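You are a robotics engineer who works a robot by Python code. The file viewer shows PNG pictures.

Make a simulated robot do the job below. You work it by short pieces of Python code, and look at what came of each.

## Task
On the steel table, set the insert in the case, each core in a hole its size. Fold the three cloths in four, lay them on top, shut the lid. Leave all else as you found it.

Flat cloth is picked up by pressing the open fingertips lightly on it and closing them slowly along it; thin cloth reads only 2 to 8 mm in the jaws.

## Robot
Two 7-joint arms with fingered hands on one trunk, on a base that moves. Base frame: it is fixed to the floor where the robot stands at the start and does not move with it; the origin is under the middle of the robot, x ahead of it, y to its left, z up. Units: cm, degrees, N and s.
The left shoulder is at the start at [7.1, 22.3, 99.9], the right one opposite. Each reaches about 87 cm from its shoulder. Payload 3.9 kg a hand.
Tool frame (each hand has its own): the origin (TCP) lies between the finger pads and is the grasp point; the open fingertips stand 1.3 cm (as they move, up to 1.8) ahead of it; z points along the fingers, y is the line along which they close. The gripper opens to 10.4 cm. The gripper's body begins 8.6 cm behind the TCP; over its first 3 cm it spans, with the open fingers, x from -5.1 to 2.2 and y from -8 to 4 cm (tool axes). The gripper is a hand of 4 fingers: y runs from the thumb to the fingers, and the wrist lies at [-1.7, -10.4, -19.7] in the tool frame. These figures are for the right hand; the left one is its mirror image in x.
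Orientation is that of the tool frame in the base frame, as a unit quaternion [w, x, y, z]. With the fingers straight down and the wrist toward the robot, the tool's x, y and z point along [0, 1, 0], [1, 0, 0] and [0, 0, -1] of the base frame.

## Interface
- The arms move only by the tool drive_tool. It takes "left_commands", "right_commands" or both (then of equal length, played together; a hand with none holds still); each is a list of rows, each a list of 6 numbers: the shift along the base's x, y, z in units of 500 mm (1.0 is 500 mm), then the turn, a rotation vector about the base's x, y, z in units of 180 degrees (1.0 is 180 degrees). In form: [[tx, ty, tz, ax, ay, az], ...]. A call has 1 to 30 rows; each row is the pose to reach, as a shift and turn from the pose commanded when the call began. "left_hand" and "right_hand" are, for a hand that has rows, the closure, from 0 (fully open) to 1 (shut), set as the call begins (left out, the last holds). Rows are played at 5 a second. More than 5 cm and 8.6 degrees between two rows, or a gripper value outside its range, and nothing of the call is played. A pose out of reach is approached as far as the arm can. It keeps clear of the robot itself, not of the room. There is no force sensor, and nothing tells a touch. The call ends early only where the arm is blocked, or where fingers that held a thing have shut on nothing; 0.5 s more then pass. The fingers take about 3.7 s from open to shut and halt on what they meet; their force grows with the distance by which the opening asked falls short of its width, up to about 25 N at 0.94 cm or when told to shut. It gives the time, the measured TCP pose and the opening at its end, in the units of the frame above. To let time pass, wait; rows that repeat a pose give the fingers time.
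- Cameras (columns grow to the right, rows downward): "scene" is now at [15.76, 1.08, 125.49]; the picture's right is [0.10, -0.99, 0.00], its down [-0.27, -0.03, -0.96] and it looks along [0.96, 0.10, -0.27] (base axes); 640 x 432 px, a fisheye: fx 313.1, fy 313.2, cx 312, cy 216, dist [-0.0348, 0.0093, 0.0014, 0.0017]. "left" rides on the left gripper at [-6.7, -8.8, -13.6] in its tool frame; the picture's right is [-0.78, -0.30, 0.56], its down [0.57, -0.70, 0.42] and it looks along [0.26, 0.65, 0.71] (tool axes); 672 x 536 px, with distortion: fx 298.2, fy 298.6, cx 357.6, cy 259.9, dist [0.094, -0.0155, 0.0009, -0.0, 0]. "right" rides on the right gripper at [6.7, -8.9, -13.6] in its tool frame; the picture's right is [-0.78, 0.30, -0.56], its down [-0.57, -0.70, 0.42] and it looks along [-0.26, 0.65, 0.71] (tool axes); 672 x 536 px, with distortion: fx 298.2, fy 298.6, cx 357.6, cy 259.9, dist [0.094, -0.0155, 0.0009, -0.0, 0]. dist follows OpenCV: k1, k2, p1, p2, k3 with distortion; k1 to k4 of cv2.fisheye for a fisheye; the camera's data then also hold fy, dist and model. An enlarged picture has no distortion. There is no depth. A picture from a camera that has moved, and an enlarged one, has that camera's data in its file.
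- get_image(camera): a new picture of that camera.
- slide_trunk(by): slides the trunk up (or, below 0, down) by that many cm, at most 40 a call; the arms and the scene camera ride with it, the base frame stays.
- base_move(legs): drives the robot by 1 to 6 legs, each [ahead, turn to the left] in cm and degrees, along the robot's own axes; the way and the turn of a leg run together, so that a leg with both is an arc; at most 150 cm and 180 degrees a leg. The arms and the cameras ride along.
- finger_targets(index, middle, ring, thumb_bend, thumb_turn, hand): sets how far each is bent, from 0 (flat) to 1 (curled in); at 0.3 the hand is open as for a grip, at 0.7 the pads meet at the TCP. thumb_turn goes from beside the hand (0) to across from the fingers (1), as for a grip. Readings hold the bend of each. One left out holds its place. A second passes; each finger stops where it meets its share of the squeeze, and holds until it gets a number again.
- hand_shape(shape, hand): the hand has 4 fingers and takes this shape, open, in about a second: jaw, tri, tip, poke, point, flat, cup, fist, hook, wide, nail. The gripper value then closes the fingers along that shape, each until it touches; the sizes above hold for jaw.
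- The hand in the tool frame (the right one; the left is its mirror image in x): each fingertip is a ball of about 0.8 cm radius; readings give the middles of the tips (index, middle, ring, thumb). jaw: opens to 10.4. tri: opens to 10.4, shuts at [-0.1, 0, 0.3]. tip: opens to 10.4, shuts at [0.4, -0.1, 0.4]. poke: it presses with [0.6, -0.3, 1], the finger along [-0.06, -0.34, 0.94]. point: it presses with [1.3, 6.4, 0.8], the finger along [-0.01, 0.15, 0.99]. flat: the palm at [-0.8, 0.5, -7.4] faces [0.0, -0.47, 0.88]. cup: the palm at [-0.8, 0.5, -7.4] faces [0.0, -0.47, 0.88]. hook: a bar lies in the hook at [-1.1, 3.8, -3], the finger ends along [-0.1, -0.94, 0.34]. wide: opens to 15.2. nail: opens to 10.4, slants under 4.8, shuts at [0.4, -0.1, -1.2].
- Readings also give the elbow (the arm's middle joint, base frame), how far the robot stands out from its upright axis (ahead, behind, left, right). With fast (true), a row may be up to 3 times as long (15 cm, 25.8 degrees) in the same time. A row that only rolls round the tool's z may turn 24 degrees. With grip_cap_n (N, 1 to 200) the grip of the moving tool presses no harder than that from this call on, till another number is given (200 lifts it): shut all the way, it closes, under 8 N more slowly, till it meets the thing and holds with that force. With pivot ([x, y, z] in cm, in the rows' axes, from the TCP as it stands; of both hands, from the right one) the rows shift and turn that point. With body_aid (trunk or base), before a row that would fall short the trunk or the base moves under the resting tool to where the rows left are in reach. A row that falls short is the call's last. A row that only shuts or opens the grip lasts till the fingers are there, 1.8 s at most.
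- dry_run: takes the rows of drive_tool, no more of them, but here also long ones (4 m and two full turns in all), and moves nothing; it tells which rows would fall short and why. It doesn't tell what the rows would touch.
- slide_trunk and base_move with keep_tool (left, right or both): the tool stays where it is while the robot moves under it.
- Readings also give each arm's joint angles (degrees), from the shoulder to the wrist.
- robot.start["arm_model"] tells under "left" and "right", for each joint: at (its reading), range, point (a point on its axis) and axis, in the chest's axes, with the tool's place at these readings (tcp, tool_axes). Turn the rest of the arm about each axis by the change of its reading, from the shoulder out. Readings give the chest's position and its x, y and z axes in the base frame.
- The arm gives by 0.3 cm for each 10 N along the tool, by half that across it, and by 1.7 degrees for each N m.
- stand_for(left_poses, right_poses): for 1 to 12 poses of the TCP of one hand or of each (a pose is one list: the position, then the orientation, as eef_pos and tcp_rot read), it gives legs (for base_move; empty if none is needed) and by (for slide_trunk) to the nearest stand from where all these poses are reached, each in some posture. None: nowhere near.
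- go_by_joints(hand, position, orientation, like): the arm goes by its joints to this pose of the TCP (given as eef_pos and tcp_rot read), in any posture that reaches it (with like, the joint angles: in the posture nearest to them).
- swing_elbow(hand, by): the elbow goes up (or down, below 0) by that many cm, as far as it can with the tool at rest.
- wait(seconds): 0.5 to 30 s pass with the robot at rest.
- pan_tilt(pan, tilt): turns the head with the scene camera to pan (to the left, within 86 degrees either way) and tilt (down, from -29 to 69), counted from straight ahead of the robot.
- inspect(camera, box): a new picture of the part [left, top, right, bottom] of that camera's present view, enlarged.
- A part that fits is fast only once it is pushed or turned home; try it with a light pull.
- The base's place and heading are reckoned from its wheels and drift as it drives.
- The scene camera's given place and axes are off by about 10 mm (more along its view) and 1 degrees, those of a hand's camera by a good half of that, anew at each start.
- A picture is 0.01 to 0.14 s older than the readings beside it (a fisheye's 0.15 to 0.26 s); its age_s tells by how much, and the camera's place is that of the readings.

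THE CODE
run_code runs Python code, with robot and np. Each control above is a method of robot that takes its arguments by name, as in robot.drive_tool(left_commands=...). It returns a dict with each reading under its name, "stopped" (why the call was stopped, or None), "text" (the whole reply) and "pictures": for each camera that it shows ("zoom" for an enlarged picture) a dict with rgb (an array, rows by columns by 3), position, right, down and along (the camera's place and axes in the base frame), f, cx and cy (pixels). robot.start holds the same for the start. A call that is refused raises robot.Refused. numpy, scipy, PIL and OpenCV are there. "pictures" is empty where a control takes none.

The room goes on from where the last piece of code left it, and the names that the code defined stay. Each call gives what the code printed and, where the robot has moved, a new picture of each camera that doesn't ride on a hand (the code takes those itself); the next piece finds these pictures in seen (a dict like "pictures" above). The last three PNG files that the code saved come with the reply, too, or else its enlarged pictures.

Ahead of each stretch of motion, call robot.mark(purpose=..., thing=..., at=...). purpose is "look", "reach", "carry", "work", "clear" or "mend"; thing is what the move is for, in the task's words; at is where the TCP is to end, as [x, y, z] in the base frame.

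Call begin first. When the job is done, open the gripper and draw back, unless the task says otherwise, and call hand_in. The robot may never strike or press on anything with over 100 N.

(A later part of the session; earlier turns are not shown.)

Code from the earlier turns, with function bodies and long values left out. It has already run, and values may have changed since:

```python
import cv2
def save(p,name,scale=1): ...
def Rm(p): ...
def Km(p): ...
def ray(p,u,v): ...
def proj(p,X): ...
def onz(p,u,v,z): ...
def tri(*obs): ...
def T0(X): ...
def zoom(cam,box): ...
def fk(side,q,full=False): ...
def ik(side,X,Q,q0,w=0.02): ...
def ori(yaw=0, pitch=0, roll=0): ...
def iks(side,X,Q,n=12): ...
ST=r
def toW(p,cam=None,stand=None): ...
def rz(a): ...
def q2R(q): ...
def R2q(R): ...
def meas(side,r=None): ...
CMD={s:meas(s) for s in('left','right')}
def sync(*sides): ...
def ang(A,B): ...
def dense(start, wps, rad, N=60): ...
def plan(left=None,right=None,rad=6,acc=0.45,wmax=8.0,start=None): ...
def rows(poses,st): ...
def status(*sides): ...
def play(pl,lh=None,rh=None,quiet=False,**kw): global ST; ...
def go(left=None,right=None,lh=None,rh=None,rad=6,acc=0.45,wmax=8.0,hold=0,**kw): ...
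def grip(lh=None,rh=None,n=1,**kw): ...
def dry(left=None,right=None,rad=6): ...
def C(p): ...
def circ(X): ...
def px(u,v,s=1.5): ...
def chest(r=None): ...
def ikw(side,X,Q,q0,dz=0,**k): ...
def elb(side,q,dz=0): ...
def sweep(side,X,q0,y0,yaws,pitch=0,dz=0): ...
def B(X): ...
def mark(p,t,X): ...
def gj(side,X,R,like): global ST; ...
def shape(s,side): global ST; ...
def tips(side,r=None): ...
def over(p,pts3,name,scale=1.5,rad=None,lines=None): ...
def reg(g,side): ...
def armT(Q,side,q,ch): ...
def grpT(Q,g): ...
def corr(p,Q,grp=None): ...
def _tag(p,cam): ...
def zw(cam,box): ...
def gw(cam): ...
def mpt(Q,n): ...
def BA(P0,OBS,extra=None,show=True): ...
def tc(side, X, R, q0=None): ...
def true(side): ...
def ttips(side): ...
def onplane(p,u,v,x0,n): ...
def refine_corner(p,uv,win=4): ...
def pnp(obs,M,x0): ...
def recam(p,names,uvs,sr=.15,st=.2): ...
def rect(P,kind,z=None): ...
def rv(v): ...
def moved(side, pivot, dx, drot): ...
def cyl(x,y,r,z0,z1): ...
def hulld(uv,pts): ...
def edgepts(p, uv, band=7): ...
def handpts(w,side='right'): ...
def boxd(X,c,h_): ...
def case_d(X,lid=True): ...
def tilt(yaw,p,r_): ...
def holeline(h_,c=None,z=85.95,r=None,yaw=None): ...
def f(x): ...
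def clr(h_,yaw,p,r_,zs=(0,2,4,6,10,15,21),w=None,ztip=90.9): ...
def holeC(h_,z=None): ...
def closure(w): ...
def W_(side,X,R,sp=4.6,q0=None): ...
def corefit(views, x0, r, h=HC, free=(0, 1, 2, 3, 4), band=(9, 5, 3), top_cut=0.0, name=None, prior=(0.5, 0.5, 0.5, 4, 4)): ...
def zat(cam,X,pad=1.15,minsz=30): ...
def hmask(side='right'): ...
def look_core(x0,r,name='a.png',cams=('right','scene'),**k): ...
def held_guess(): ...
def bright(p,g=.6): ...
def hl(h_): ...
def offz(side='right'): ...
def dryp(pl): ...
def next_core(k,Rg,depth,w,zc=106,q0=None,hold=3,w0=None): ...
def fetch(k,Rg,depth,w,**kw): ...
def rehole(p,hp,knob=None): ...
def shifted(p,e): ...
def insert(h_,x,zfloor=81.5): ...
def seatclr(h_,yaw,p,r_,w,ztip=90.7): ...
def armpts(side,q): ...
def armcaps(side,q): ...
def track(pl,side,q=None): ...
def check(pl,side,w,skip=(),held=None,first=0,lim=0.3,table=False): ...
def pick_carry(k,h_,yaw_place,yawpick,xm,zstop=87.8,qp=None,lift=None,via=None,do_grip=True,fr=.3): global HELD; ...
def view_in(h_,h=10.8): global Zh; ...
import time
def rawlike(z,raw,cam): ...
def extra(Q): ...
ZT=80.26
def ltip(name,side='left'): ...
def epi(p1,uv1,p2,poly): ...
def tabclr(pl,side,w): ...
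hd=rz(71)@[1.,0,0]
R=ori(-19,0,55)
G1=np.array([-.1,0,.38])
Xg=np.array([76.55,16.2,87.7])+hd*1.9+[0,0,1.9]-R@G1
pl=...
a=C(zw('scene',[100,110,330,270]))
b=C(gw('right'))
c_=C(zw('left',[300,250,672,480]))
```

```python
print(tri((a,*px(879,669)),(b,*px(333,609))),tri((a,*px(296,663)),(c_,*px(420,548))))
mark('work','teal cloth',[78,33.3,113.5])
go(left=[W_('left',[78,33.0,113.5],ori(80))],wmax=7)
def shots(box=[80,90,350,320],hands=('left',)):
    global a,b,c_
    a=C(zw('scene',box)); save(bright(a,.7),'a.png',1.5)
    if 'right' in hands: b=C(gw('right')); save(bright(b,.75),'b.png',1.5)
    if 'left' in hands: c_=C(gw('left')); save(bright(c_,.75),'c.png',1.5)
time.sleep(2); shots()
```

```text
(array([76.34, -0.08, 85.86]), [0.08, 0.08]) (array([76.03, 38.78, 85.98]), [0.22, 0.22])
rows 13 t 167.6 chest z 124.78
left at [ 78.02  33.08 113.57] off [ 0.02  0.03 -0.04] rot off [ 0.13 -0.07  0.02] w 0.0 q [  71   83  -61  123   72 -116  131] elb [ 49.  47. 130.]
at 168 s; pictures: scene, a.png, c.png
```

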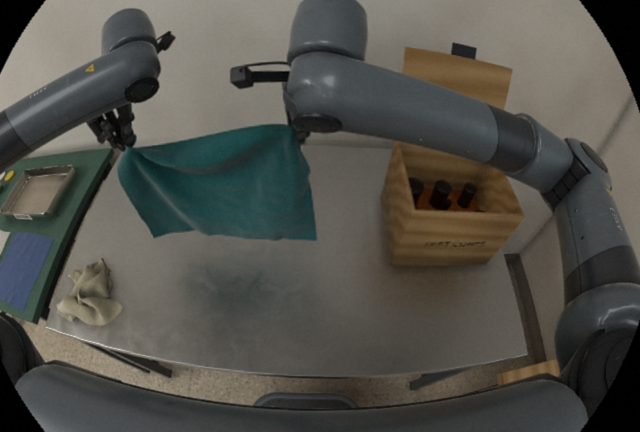

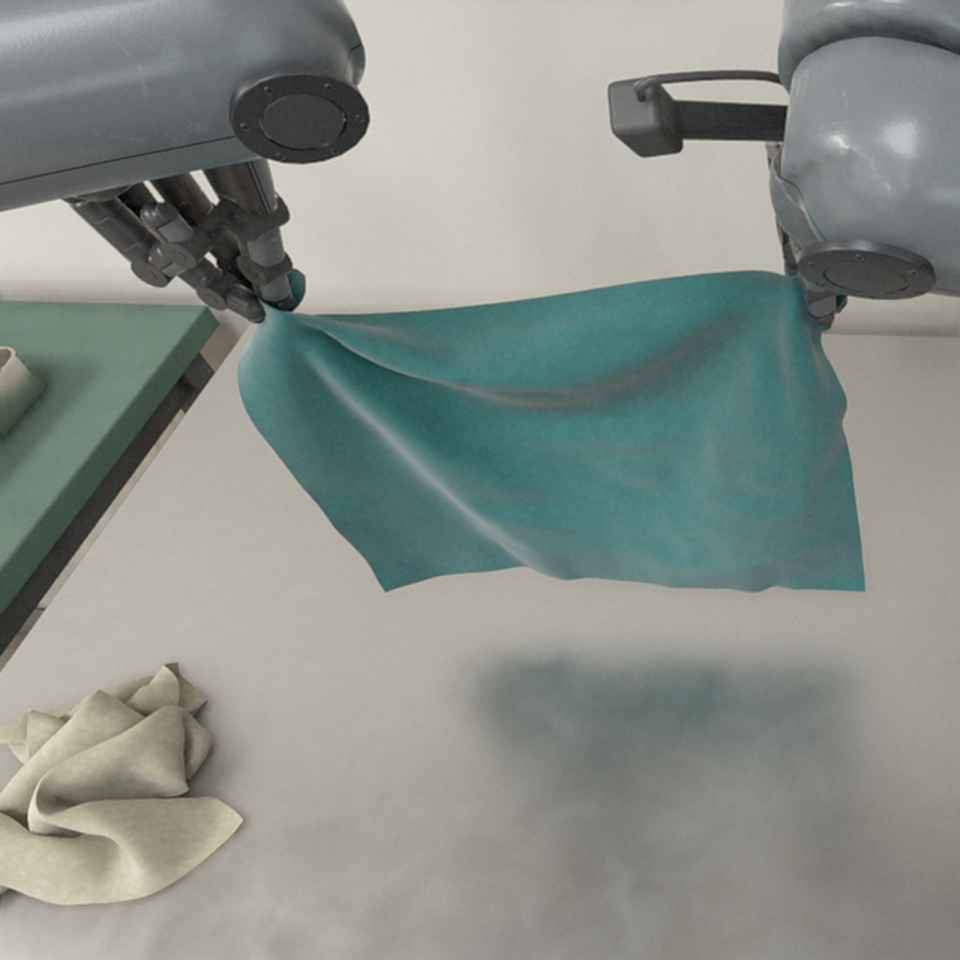

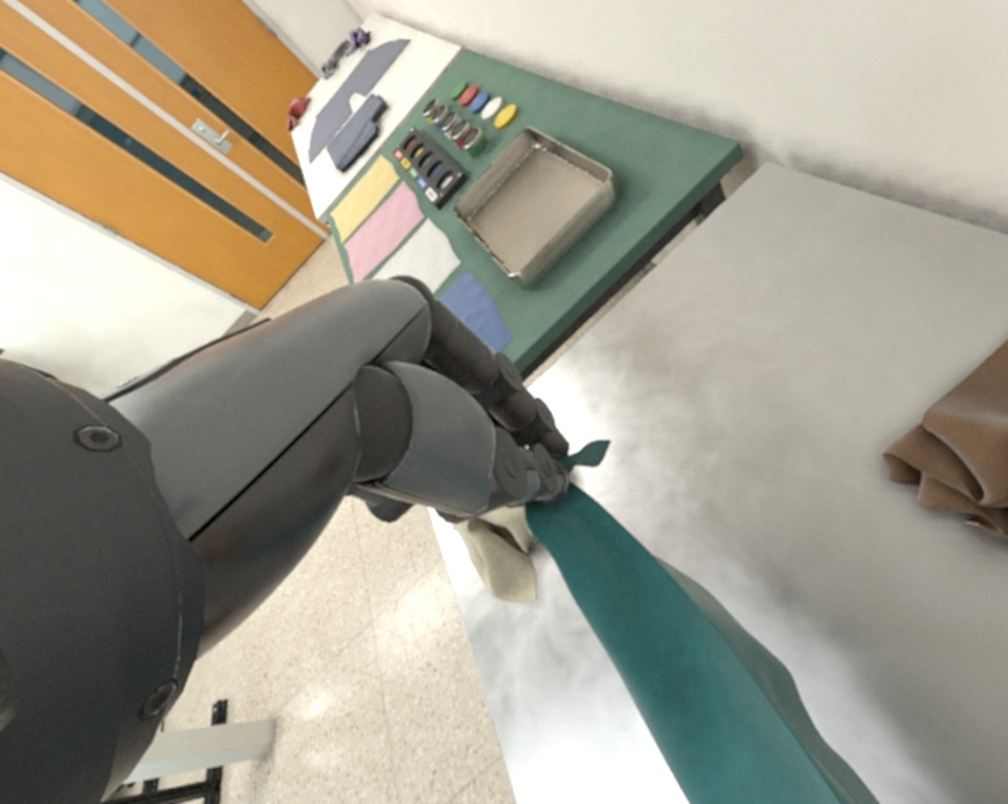

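```python
def both(pts,yl,yr,Rl,Rr,sp=2.6,**k):
    L_=[W_('left',[p[0],yl,p[1]],Rl,p[2] if len(p)>2 else sp) for p in pts]; R_=[W_('right',[p[0],yr,p[1]],Rr,p[2] if len(p)>2 else sp) for p in pts]
    return plan(left=L_,right=R_,**k)
pl=both([(81,110.5),(60.5,90.8)],34.4,1.2,ori(80),ori(10),rad=2.5,acc=.25)
check(pl,'right',1)
if dryp(pl):
    mark('work','teal cloth',[60.5,1.2,90.8]); play(pl); shots([100,160,350,380],('left','right'))
```

```text
least clearance (15.16, 10, 'case', 119, 119)
15 rows: every row is in reach
rows 15 t 171.4 chest z 124.84
left at [60.54 34.52 90.82] off [ 0.02  0.02 -0.01] rot off [0.16 0.18 0.11] w 0.0 q [  -6   73  -34  143   23 -110  137] elb [ 33.  49. 115.]
right at [59.94  1.12 90.63] off [-0.05 -0.01  0.03] rot off [-0.18 -0.02  0.41] w 0.0 q [ 48  42 -94 138   7 -93  98] elb [ 54. -37. 111.]
at 172 s; pictures: scene, a.png, b.png, c.png
```

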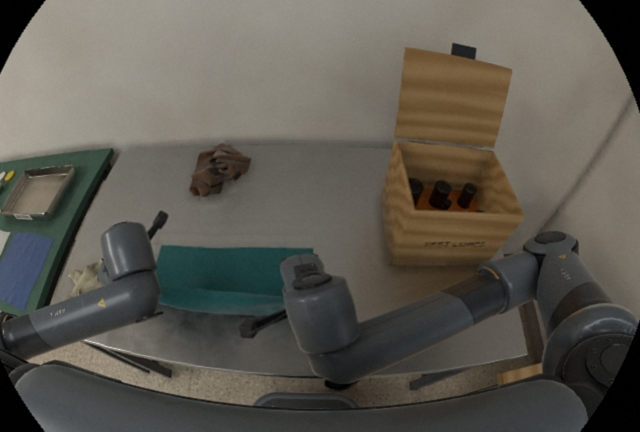

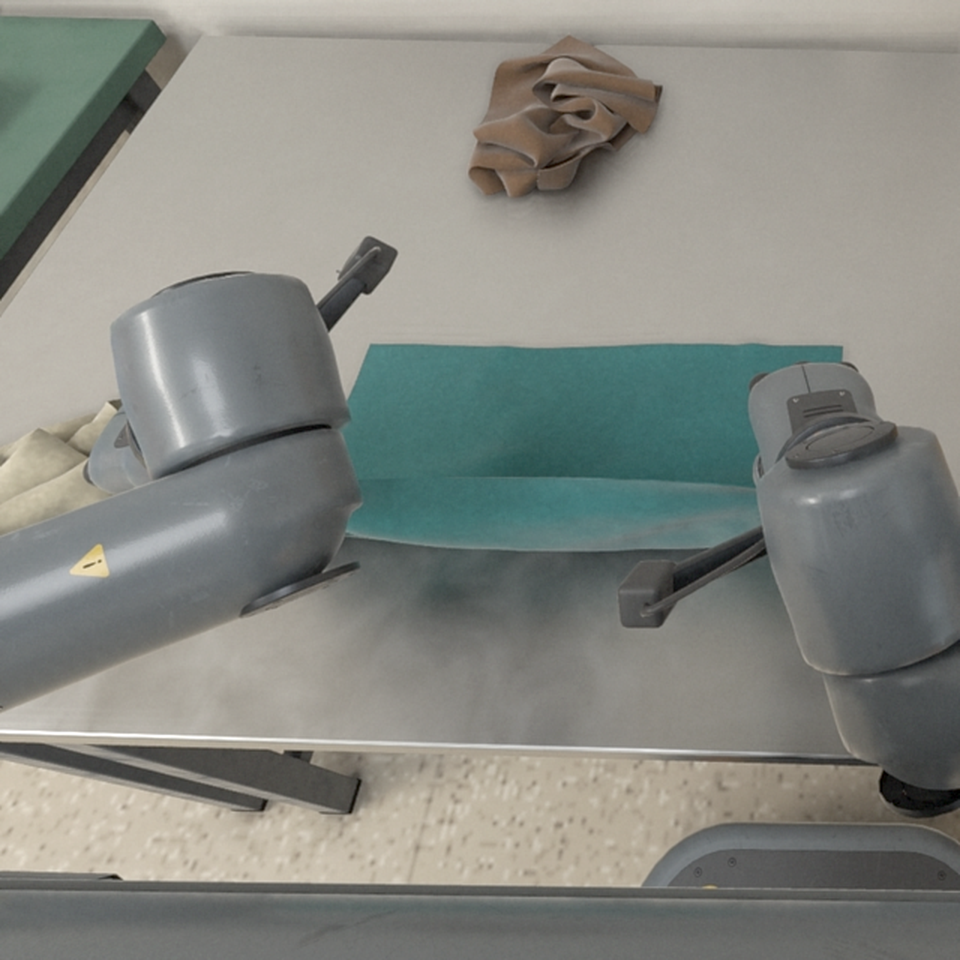

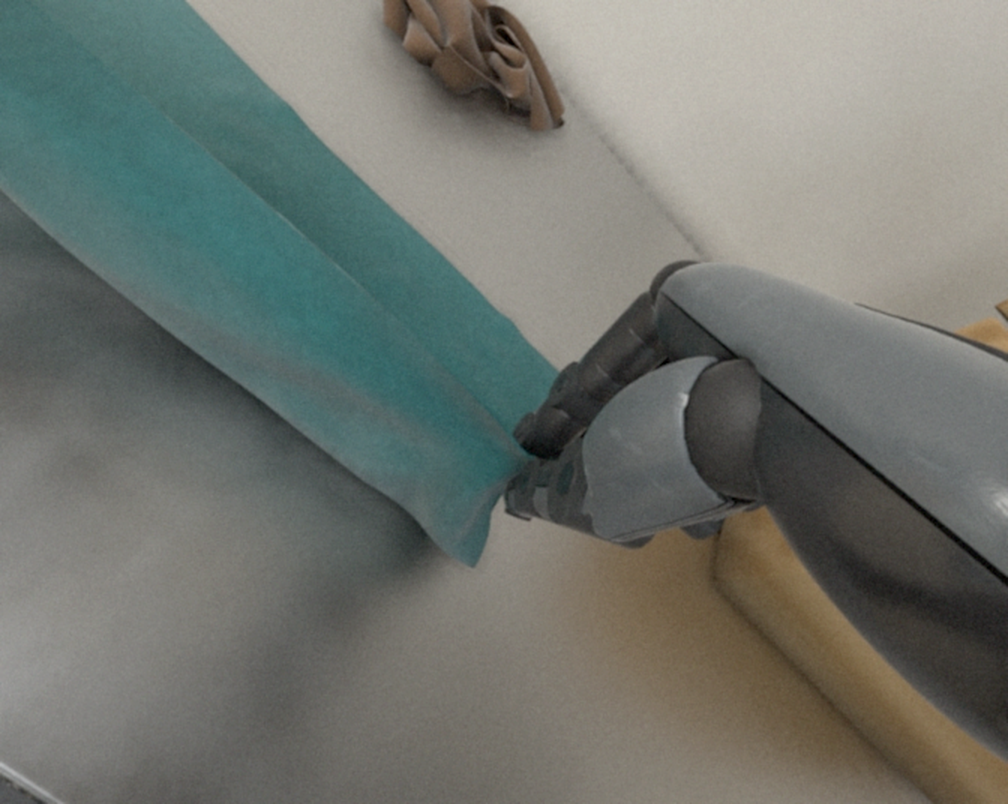

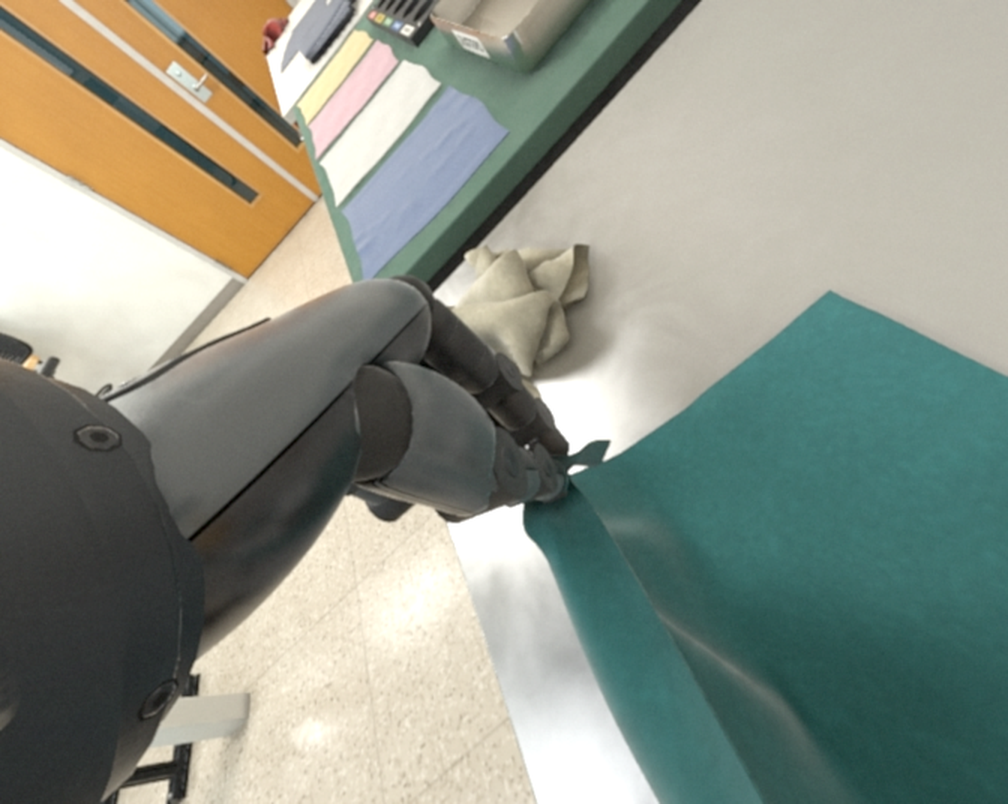

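```python
Bc=onz(a,*px(371,344),ZT+.12); Dc=onz(a,*px(843,347),ZT+.12); print(Bc,Dc,np.linalg.norm(Bc-Dc),onz(c_,*px(830,290),ZT+.12))
ey=(Bc-Dc)/np.linalg.norm(Bc-Dc); ex=np.array([ey[1],-ey[0],0])
TL=Bc-ex*3.0-ey*2.9; TR=Dc-ex*2.5+ey*2.3; print(TL,TR,np.linalg.norm(TL-TR))
```

```text
[76.75 37.34 80.38] [77.02 -1.62 80.38] 38.965179976132994 [76.82 37.74 80.38]
[73.77 34.42 80.38] [74.51  0.66 80.38] 33.768881811819774
at 172 s; pictures: none, as the robot has not moved
```

```python
Rl=ori(80); 
pl=plan(left=[W_('left',[68,34.5,89],Rl,2.4),W_('left',[73,34.5,85.2],Rl,1.8),W_('left',[TL[0],34.5,82.4],Rl,1.0)],
        right=[W_('right',[68.4,1.0,89],ori(10,-10),2.4),W_('right',[73.6,.9,85.2],ori(10,-18),1.8),W_('right',[TR[0],.85,82.3],ori(10,-20),1.0)],rad=3,acc=.25)
check(pl,'right',1); tabclr(pl,'right',0); tabclr(pl,'left',0)
if dryp(pl):
    mark('work','teal cloth',[TR[0],.85,82.3]); play(pl); shots([110,200,350,340],('left','right'))
```

```text
least clearance (8.4, 11, 'case', 123, 119)
right table: hand 0.1 arm 17.7
left table: hand 0.8 arm 11.6
12 rows: every row is in reach
rows 12 t 174.4 chest z 124.86
left at [73.77 34.6  82.46] off [-0.02 -0.01  0.  ] rot off [ 0.1  -0.04  0.08] w 0.0 q [  17   56  -49  110   21 -101  129] elb [ 43.  45. 109.]
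right at [73.8   0.76 82.  ] off [-0.07  0.02  0.06] rot off [-0.25  0.1   0.34] w 0.0 q [ 54  35 -81 102  42 -72  74] elb [ 58. -33. 112.]
at 174 s; pictures: scene, a.png, b.png, c.png
```

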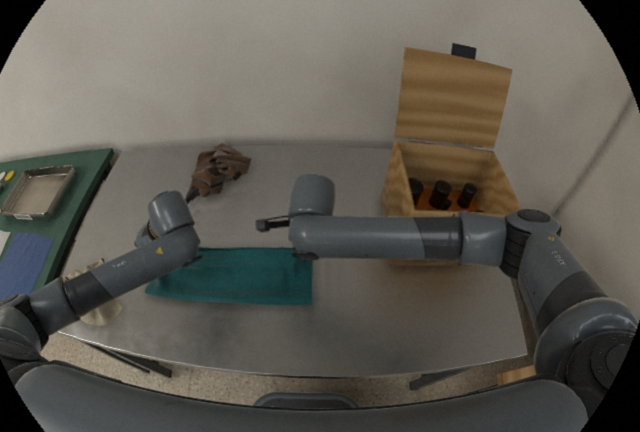

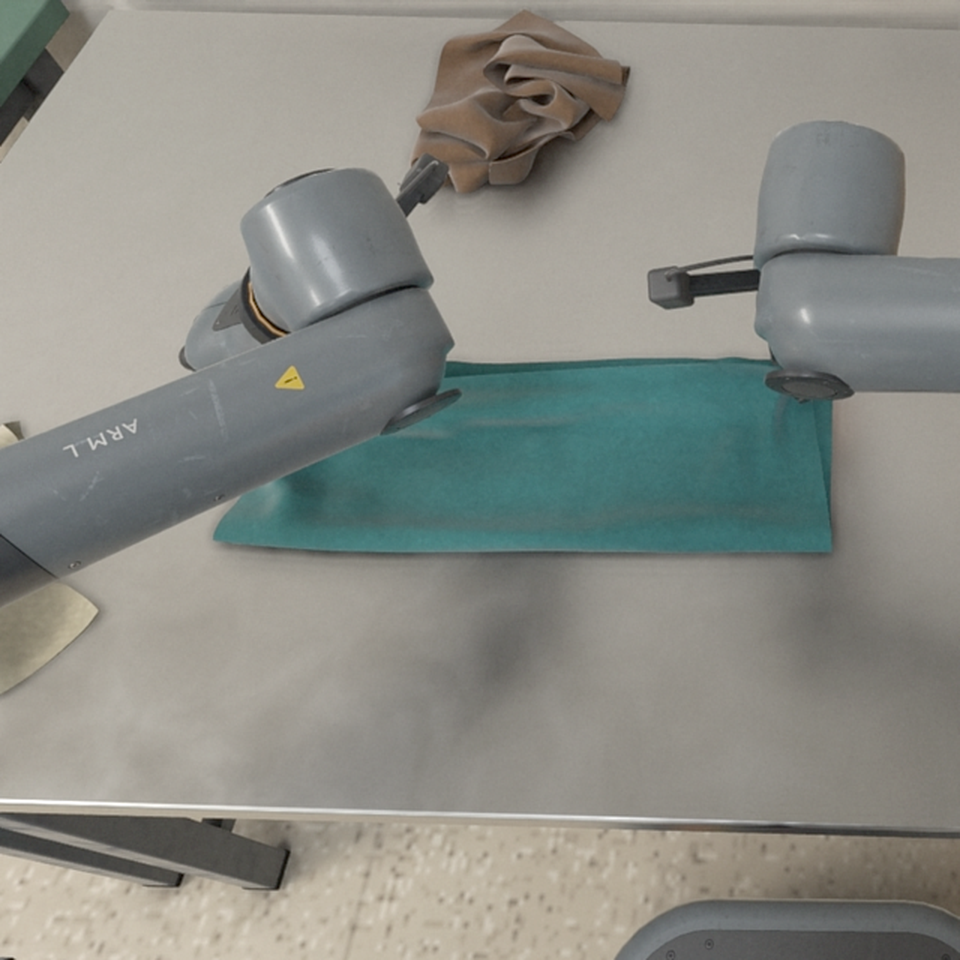

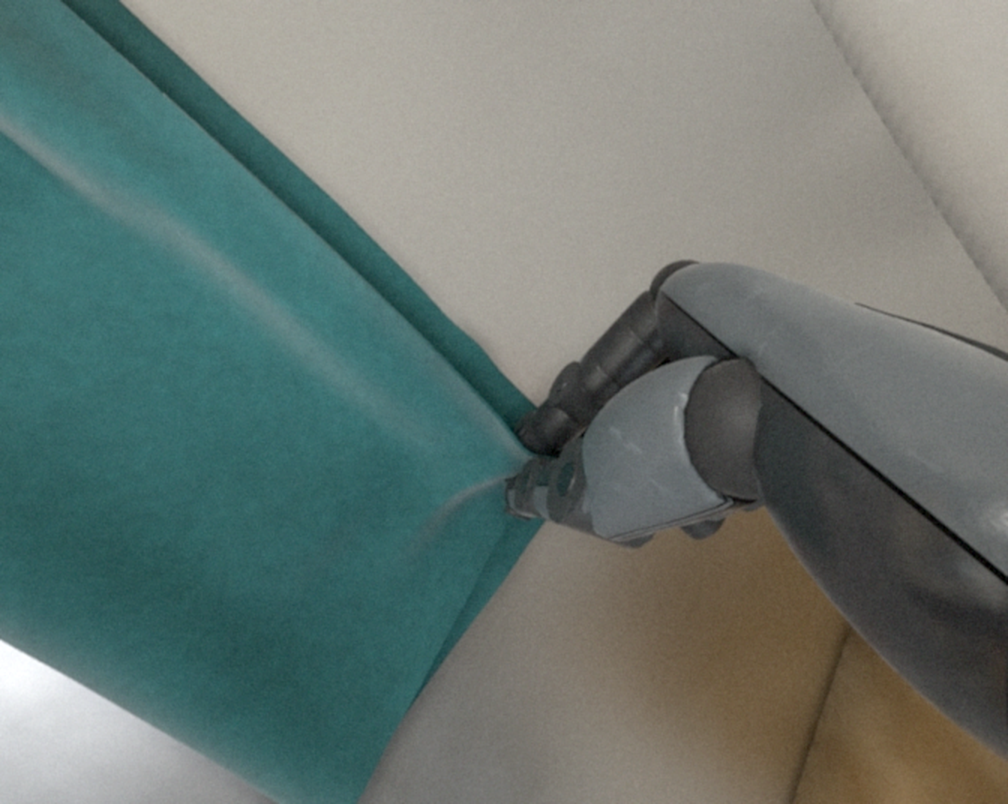

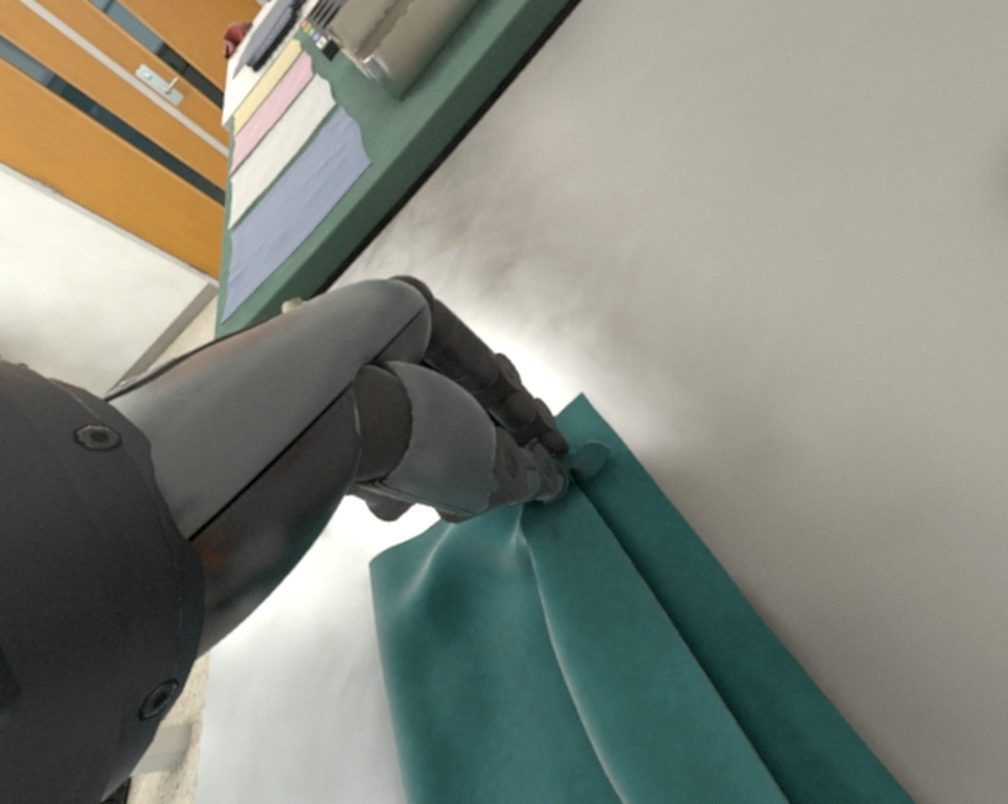

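```python
for uv in((831,551),(520,551),(217,541)): print('crease',onz(a,*px(*uv),ZT+.5))
print('top edge',onz(a,*px(650,364),ZT+1.2),onz(a,*px(470,376),ZT+1.2),'bottom',onz(a,*px(650,359),ZT+.1),onz(a,*px(470,363),ZT+.1))
print(tri((a,*px(217,541)),(c_,*px(371,562))))
for uv in((780,803),(700,670),(600,520)): print('L top edge',onz(c_,*px(*uv),ZT+.9))
print('L tip',onz(c_,*px(608,442),81.3),'B',onz(c_,*px(582,394),ZT+.1))
for uv in((65,0),(300,225),(480,400)): print('R top edge',onz(b,*px(*uv),ZT+1.0),onz(b,*px(*uv),ZT+1.8))
```

```text
crease [62.61 -1.49 80.76]
crease [62.36 18.43 80.76]
crease [62.79 37.98 80.76]
top edge [75.99 11.62 81.46] [74.81 24.26 81.46] bottom [77.08 11.89 80.36] [76.55 24.96 80.36]
(array([62.85, 38.24, 80.9 ]), [0.3, 0.3])
L top edge [74.38 23.41 81.16]
L top edge [74.52 26.27 81.16]
L top edge [74.45 31.69 81.16]
L tip [76.58 33.93 81.3 ] B [76.9  37.52 80.36]
R top edge [75.24 20.65 81.26] [74.97 19.97 82.06]
R top edge [75.35 12.77 81.26] [75.09 12.47 82.06]
R top edge [75.45  4.19 81.26] [75.18  4.3  82.06]
at 174 s; pictures: none, as the robot has not moved
```

```python
xl,Rl=CMD['left']; xr,Rr_=CMD['right']
go(left=[(xl+[1.3,.1,0],None,.7)],right=[(xr+[.85,-.2,.15],None,.7)],quiet=True)
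mark('clear','teal cloth',[78,-4,92])
xl,Rl=CMD['left']; xr,Rr_=CMD['right']
pl={'left':[(xl+[0,0,.1*i],Rl) for i in range(1,6)],'right':[(xr+[0,0,.16*i],Rr_) for i in range(1,6)]}
p2=plan(left=[(xl+[1,1,3.5],Rl,1.5),(xl+[0,0,10],ori(55),3)],right=[(xr+[2.5,-1.5,3.5],Rr_,1.5),([72,-5,94],ori(25,-5),3)],start={s:pl[s][-1] for s in pl},rad=2)
for s in pl: pl[s]+=p2[s]
check(pl,'right',4)
if dryp(pl): play(pl,lh=closure(3.5),rh=closure(3.5)); shots([110,200,350,340],('left','right'))
```

```text
least clearance (8.17, 0, 'case', 123, 119)
13 rows: every row is in reach
rows 13 t 178.5 chest z 124.76
left at [75.08 34.72 92.44] off [-0.01  0.01 -0.02] rot off [-0.09  0.07  0.07] w 3.51 q [ 16  73 -41 126  27 -92 109] elb [ 41.  49. 116.]
right at [71.99 -4.97 94.04] off [-0.01  0.03  0.04] rot off [ 0.04 -0.07 -0.04] w 3.6 q [ 53  60 -76 133  34 -66  67] elb [ 53. -43. 118.]
at 178 s; pictures: scene, a.png, b.png, c.png
```

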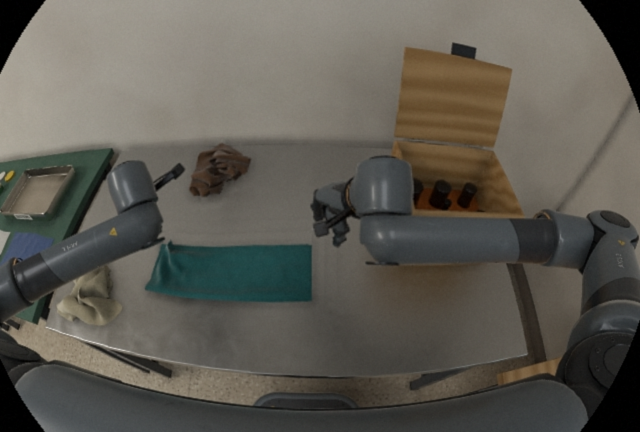

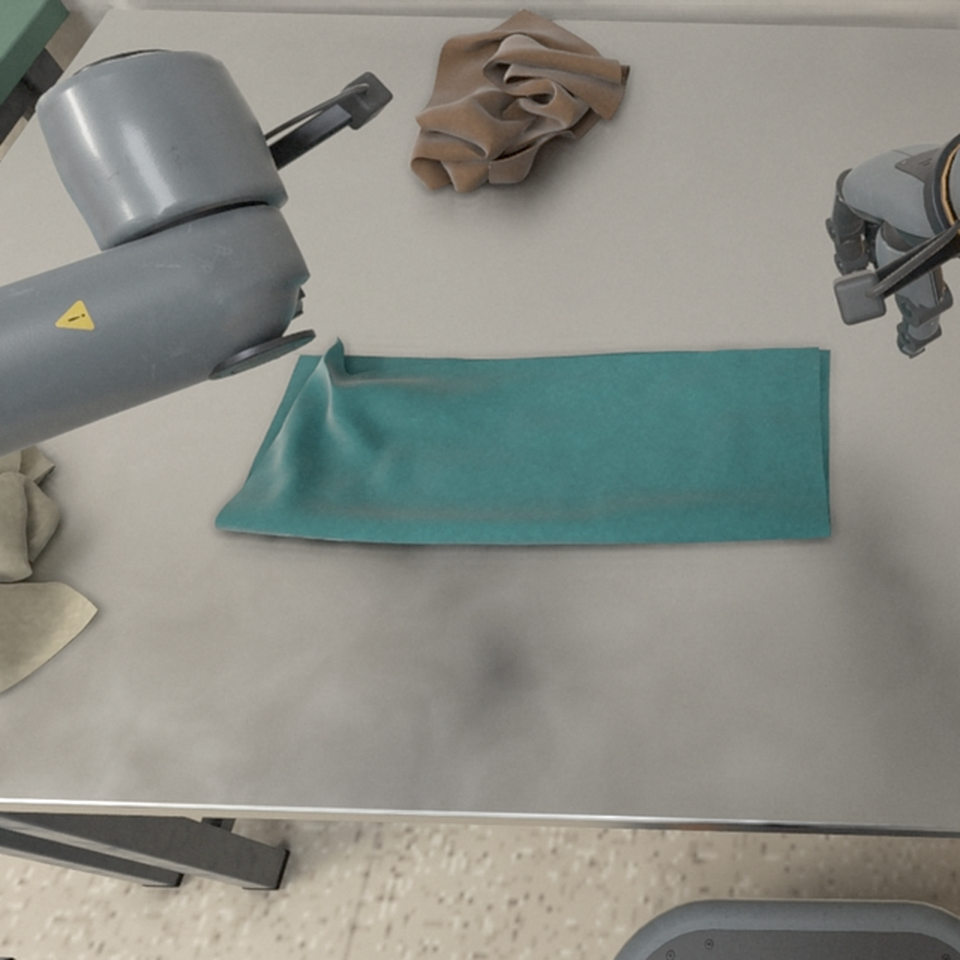

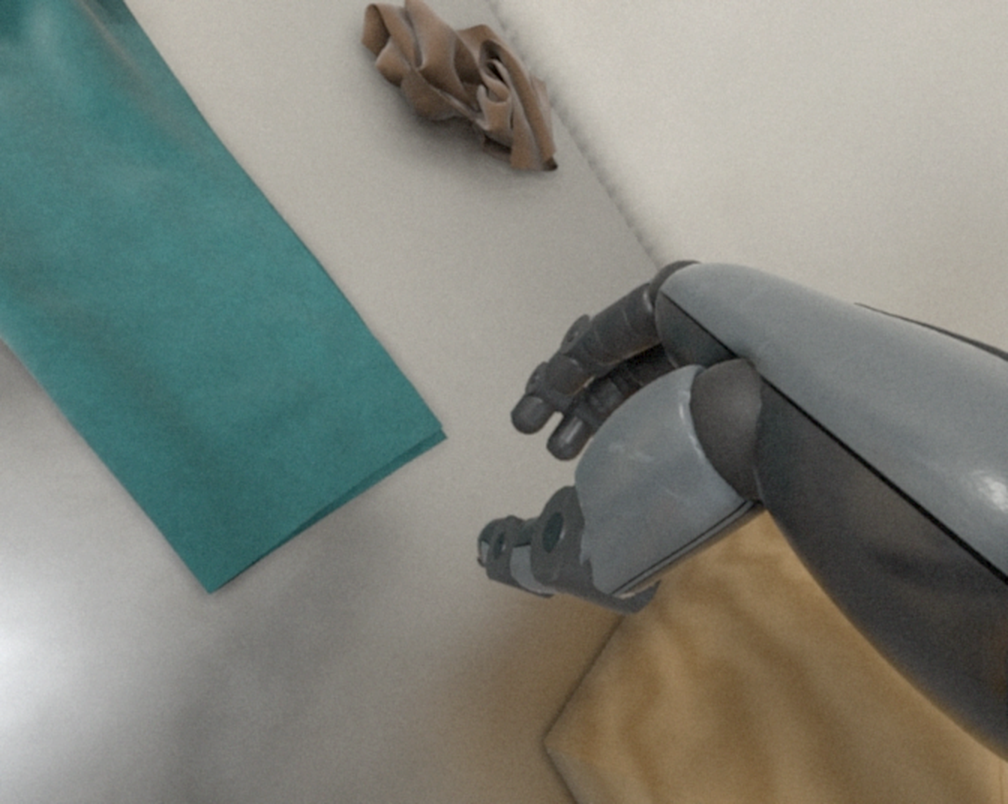

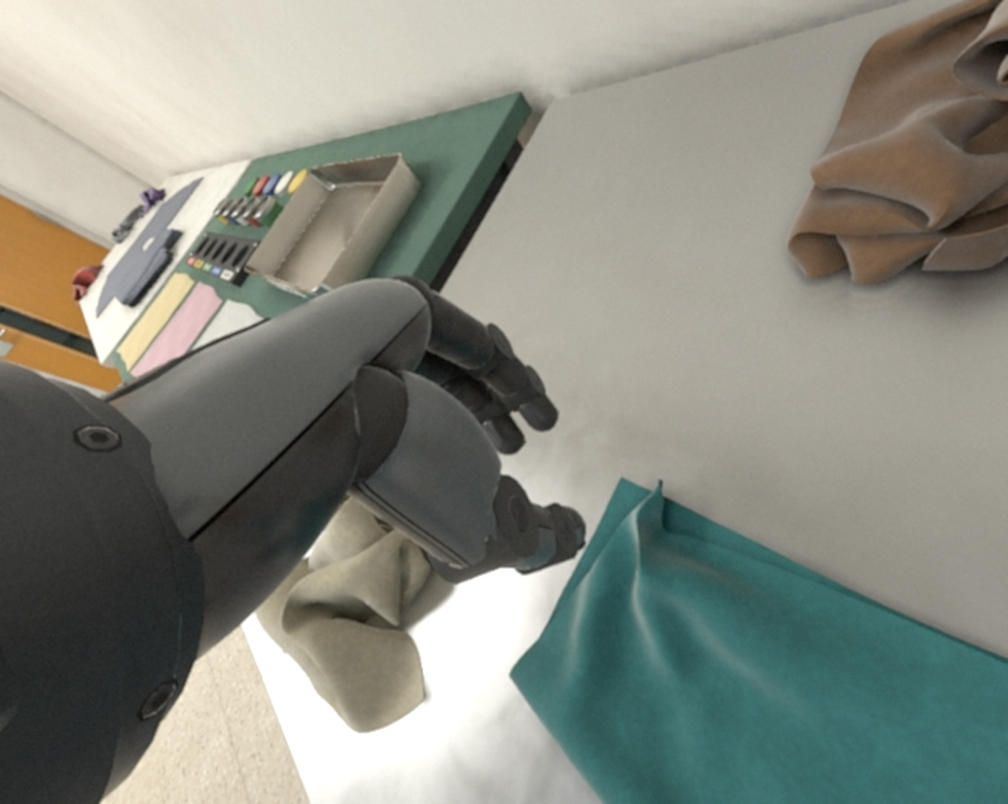

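```python
a=C(zw('scene',[135,228,215,308])); c_=C(zw('left',[330,295,530,480])); save(bright(a,.7),'a.png',1.5); save(bright(c_,.7),'c.png',1.5)
```

```text
at 178 s; pictures: a.png, c.png
```

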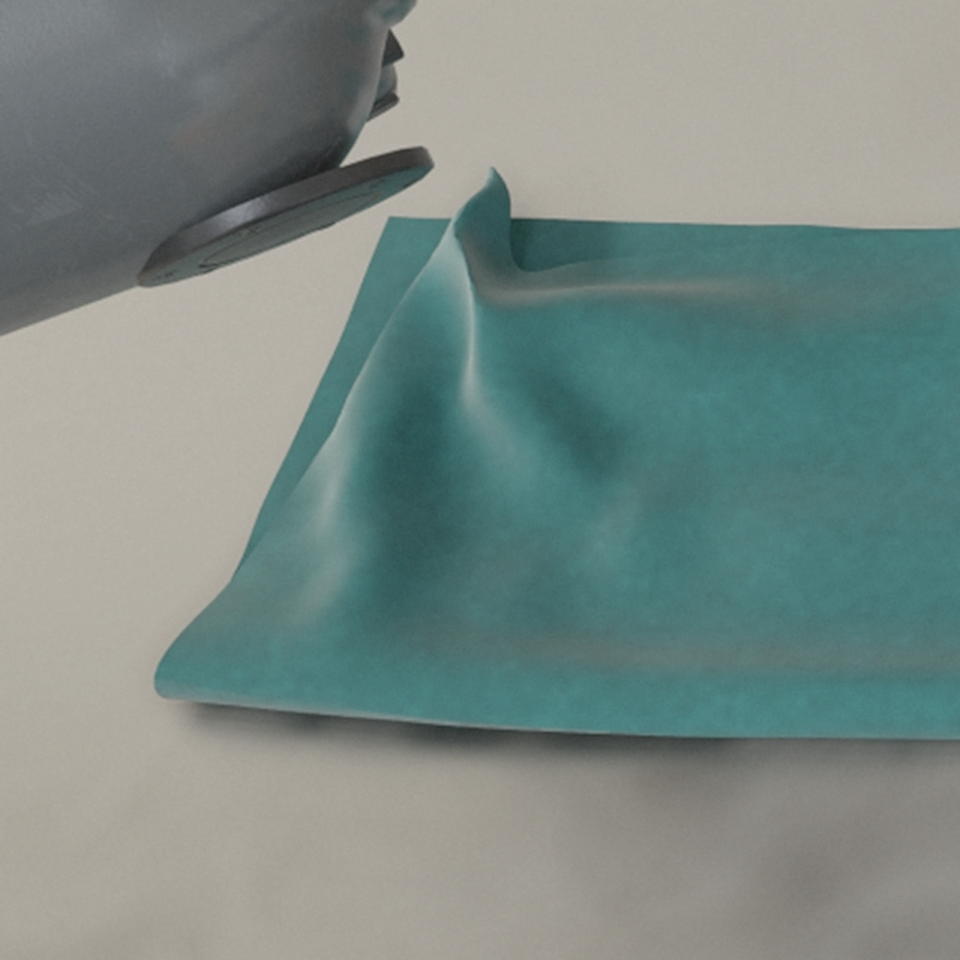

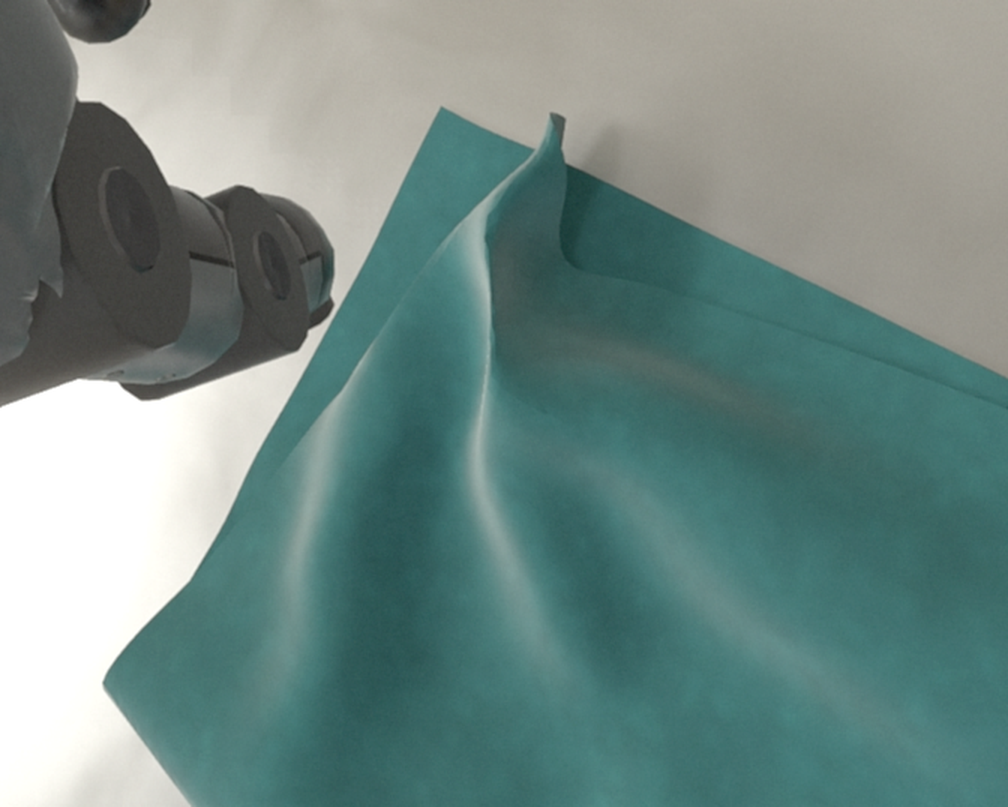

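```python
a=C(zw('scene',[135,215,325,330])); 
def cmask(p,col):
    z=cv2.GaussianBlur(p['rgb'],(0,0),1).astype(float); r_,g_,b_=z[...,0],z[...,1],z[...,2]; s=r_+g_+b_+1
    m={'teal':(g_-r_)/s>.05,'brown':(r_-b_)/s>.11,'cream':(g_-b_)/s>.045}[col].astype(np.uint8)
    n,lab,st,_=cv2.connectedComponentsWithStats(cv2.morphologyEx(m,cv2.MORPH_OPEN,np.ones((3,3)))); return (lab==1+st[1:,4].argmax()).astype(np.uint8)
def outline(p,col,z):
    c=max(cv2.findContours(cmask(p,col),cv2.RETR_EXTERNAL,cv2.CHAIN_APPROX_NONE)[0],key=len)[::4,0]; return np.array([onz(p,u,v,z) for u,v in c])
O=outline(a,'teal',ZT+.3)
for x0 in(65,68,70,72,75): s=O[np.abs(O[:,0]-x0)<.6]; print(x0,s[:,1].min().round(2),s[:,1].max().round(2))
for y0 in(2,18,28): s=O[np.abs(O[:,1]-y0)<.6]; print(y0,s[:,0].min().round(2),s[:,0].max().round(2))
```

```text
65 -1.38 38.66
68 -1.28 37.69
70 -1.26 37.63
72 -1.24 37.46
75 -1.21 37.38
2 63.35 77.97
18 62.78 77.05
28 62.81 76.81
at 178 s; pictures: 350_zoom.png
```

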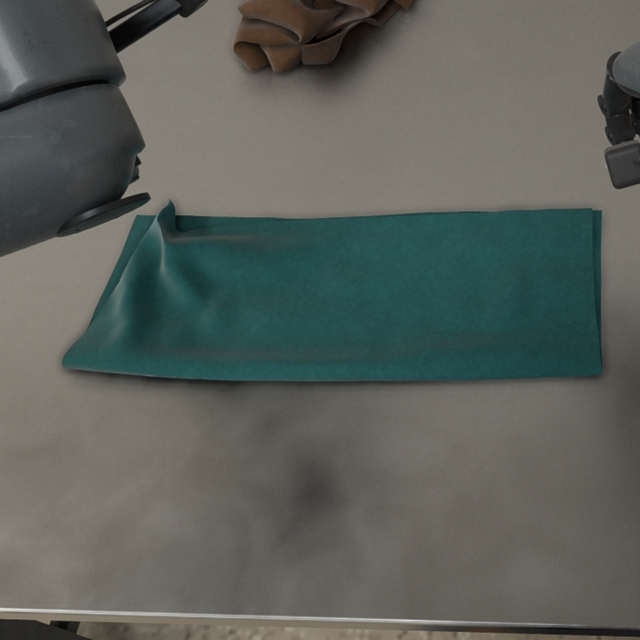

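```python
def press(side,want=.18):
    o=offz(side)
    for i in range(2):
        if abs(o-want)<.1: break
        dz=(o-want) if o>.08 else -want
        play({side:[(CMD[side][0]+[0,0,dz],CMD[side][1])]*2},quiet=True); o=offz(side)
    print('press',round(o,2),ttips(side)[[0,1,3],2])
R=ori(91.5,0.8); Xp=np.array([69.9,18.25,81.4])-R@[-.1,0,0]
mark('reach','teal cloth',Xp)
pl=plan(right=[W_('right',Xp+[0,-1,7],ori(85)),W_('right',Xp+[0,0,1.6],R,2.2),W_('right',Xp,R,.5)],
        left=[W_('left',[68,44,97],ori(10)),W_('left',[64,46,97],ori(-12)),W_('left',[63.5,46.3,97],ori(-15))],rad=[4,0])
check(pl,'right',4)
if dryp(pl):
    play(pl,rh=closure(4.2)); press('right')
    save(bright(gw('right'),.75),'b.png',1.5); save(bright(gw('left'),.75),'c.png',1.5)
```

```text
least clearance (9.87, 12, 'case', 121, 119)
16 rows: every row is in reach
rows 16 t 182.0 chest z 124.83
left at [63.57 46.55 97.04] off [-0.02  0.09 -0.03] rot off [ 0.1  -0.15  0.05] w 3.51 q [  55  131 -105  121  -15   14   99] elb [ 27.  47. 138.]
right at [69.1  18.15 81.08] off [-0.06  0.06  0.05] rot off [ 0.03 -0.35 -0.01] w 4.21 q [ 66  18 -92  88  72 -33  -8] elb [ 61. -23. 114.]
press 0.2 [81.14 81.09 81.12]
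at 183 s; pictures: scene, b.png, c.png
```

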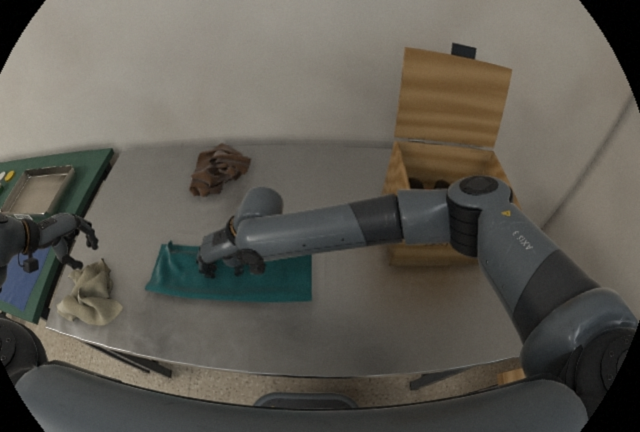

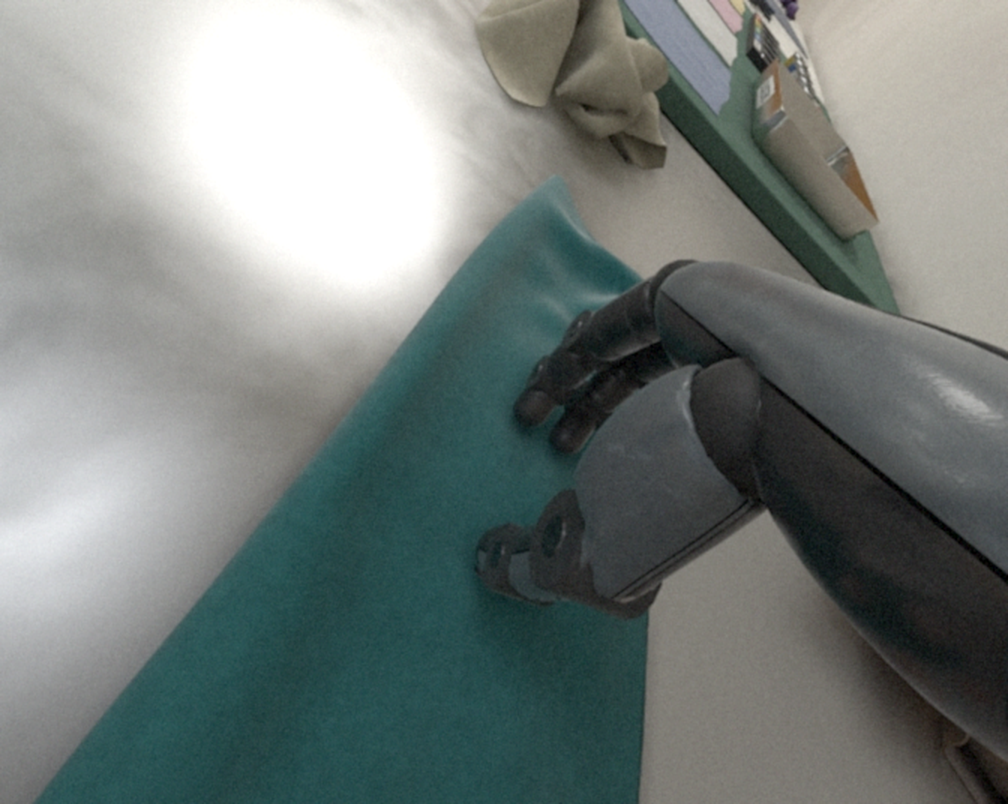

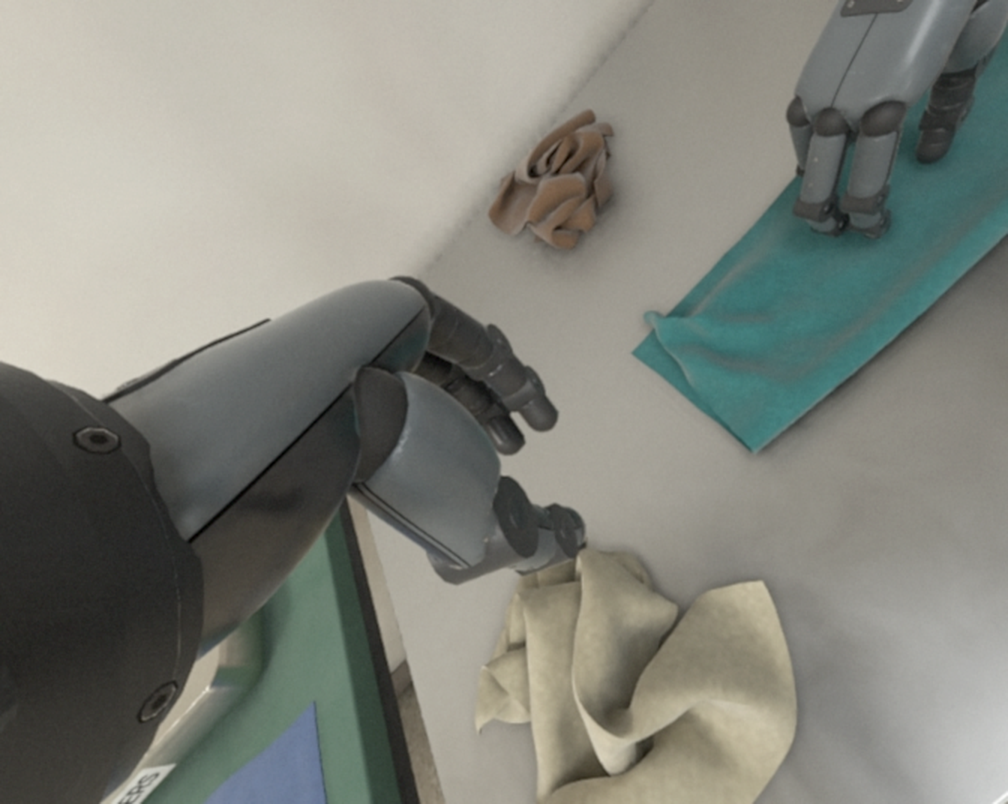

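```python
mark('work','teal cloth',[69.9,18.25,102])
grip(rh=1.0,n=3); print(ST['right_fingertips'])
save(bright(zat('scene',np.array([[60,-3,80],[79,39,84]]),1.05),.7),'a.png',1.5); save(bright(zw('right',[130,110,500,450]),.75),'b.png',1.5); save(bright(zw('left',[400,30,672,320]),.75),'c.png',1.5)
```

```text
rows 3 t 185.8 chest z 124.84
right at [69.09 18.13 81.17] off [-0.07  0.04  0.32] rot off [ 0.25 -0.43 -0.01] w 0.0 q [ 66  19 -92  88  72 -32  -8] elb [ 61. -23. 114.]
[[0.69, 0.45, 0.42], [-1.1, 0.34, 0.38], [-3.0, -0.62, -6.19], [0.02, -0.76, 0.33]]
at 186 s; pictures: scene, a.png, b.png, c.png
```

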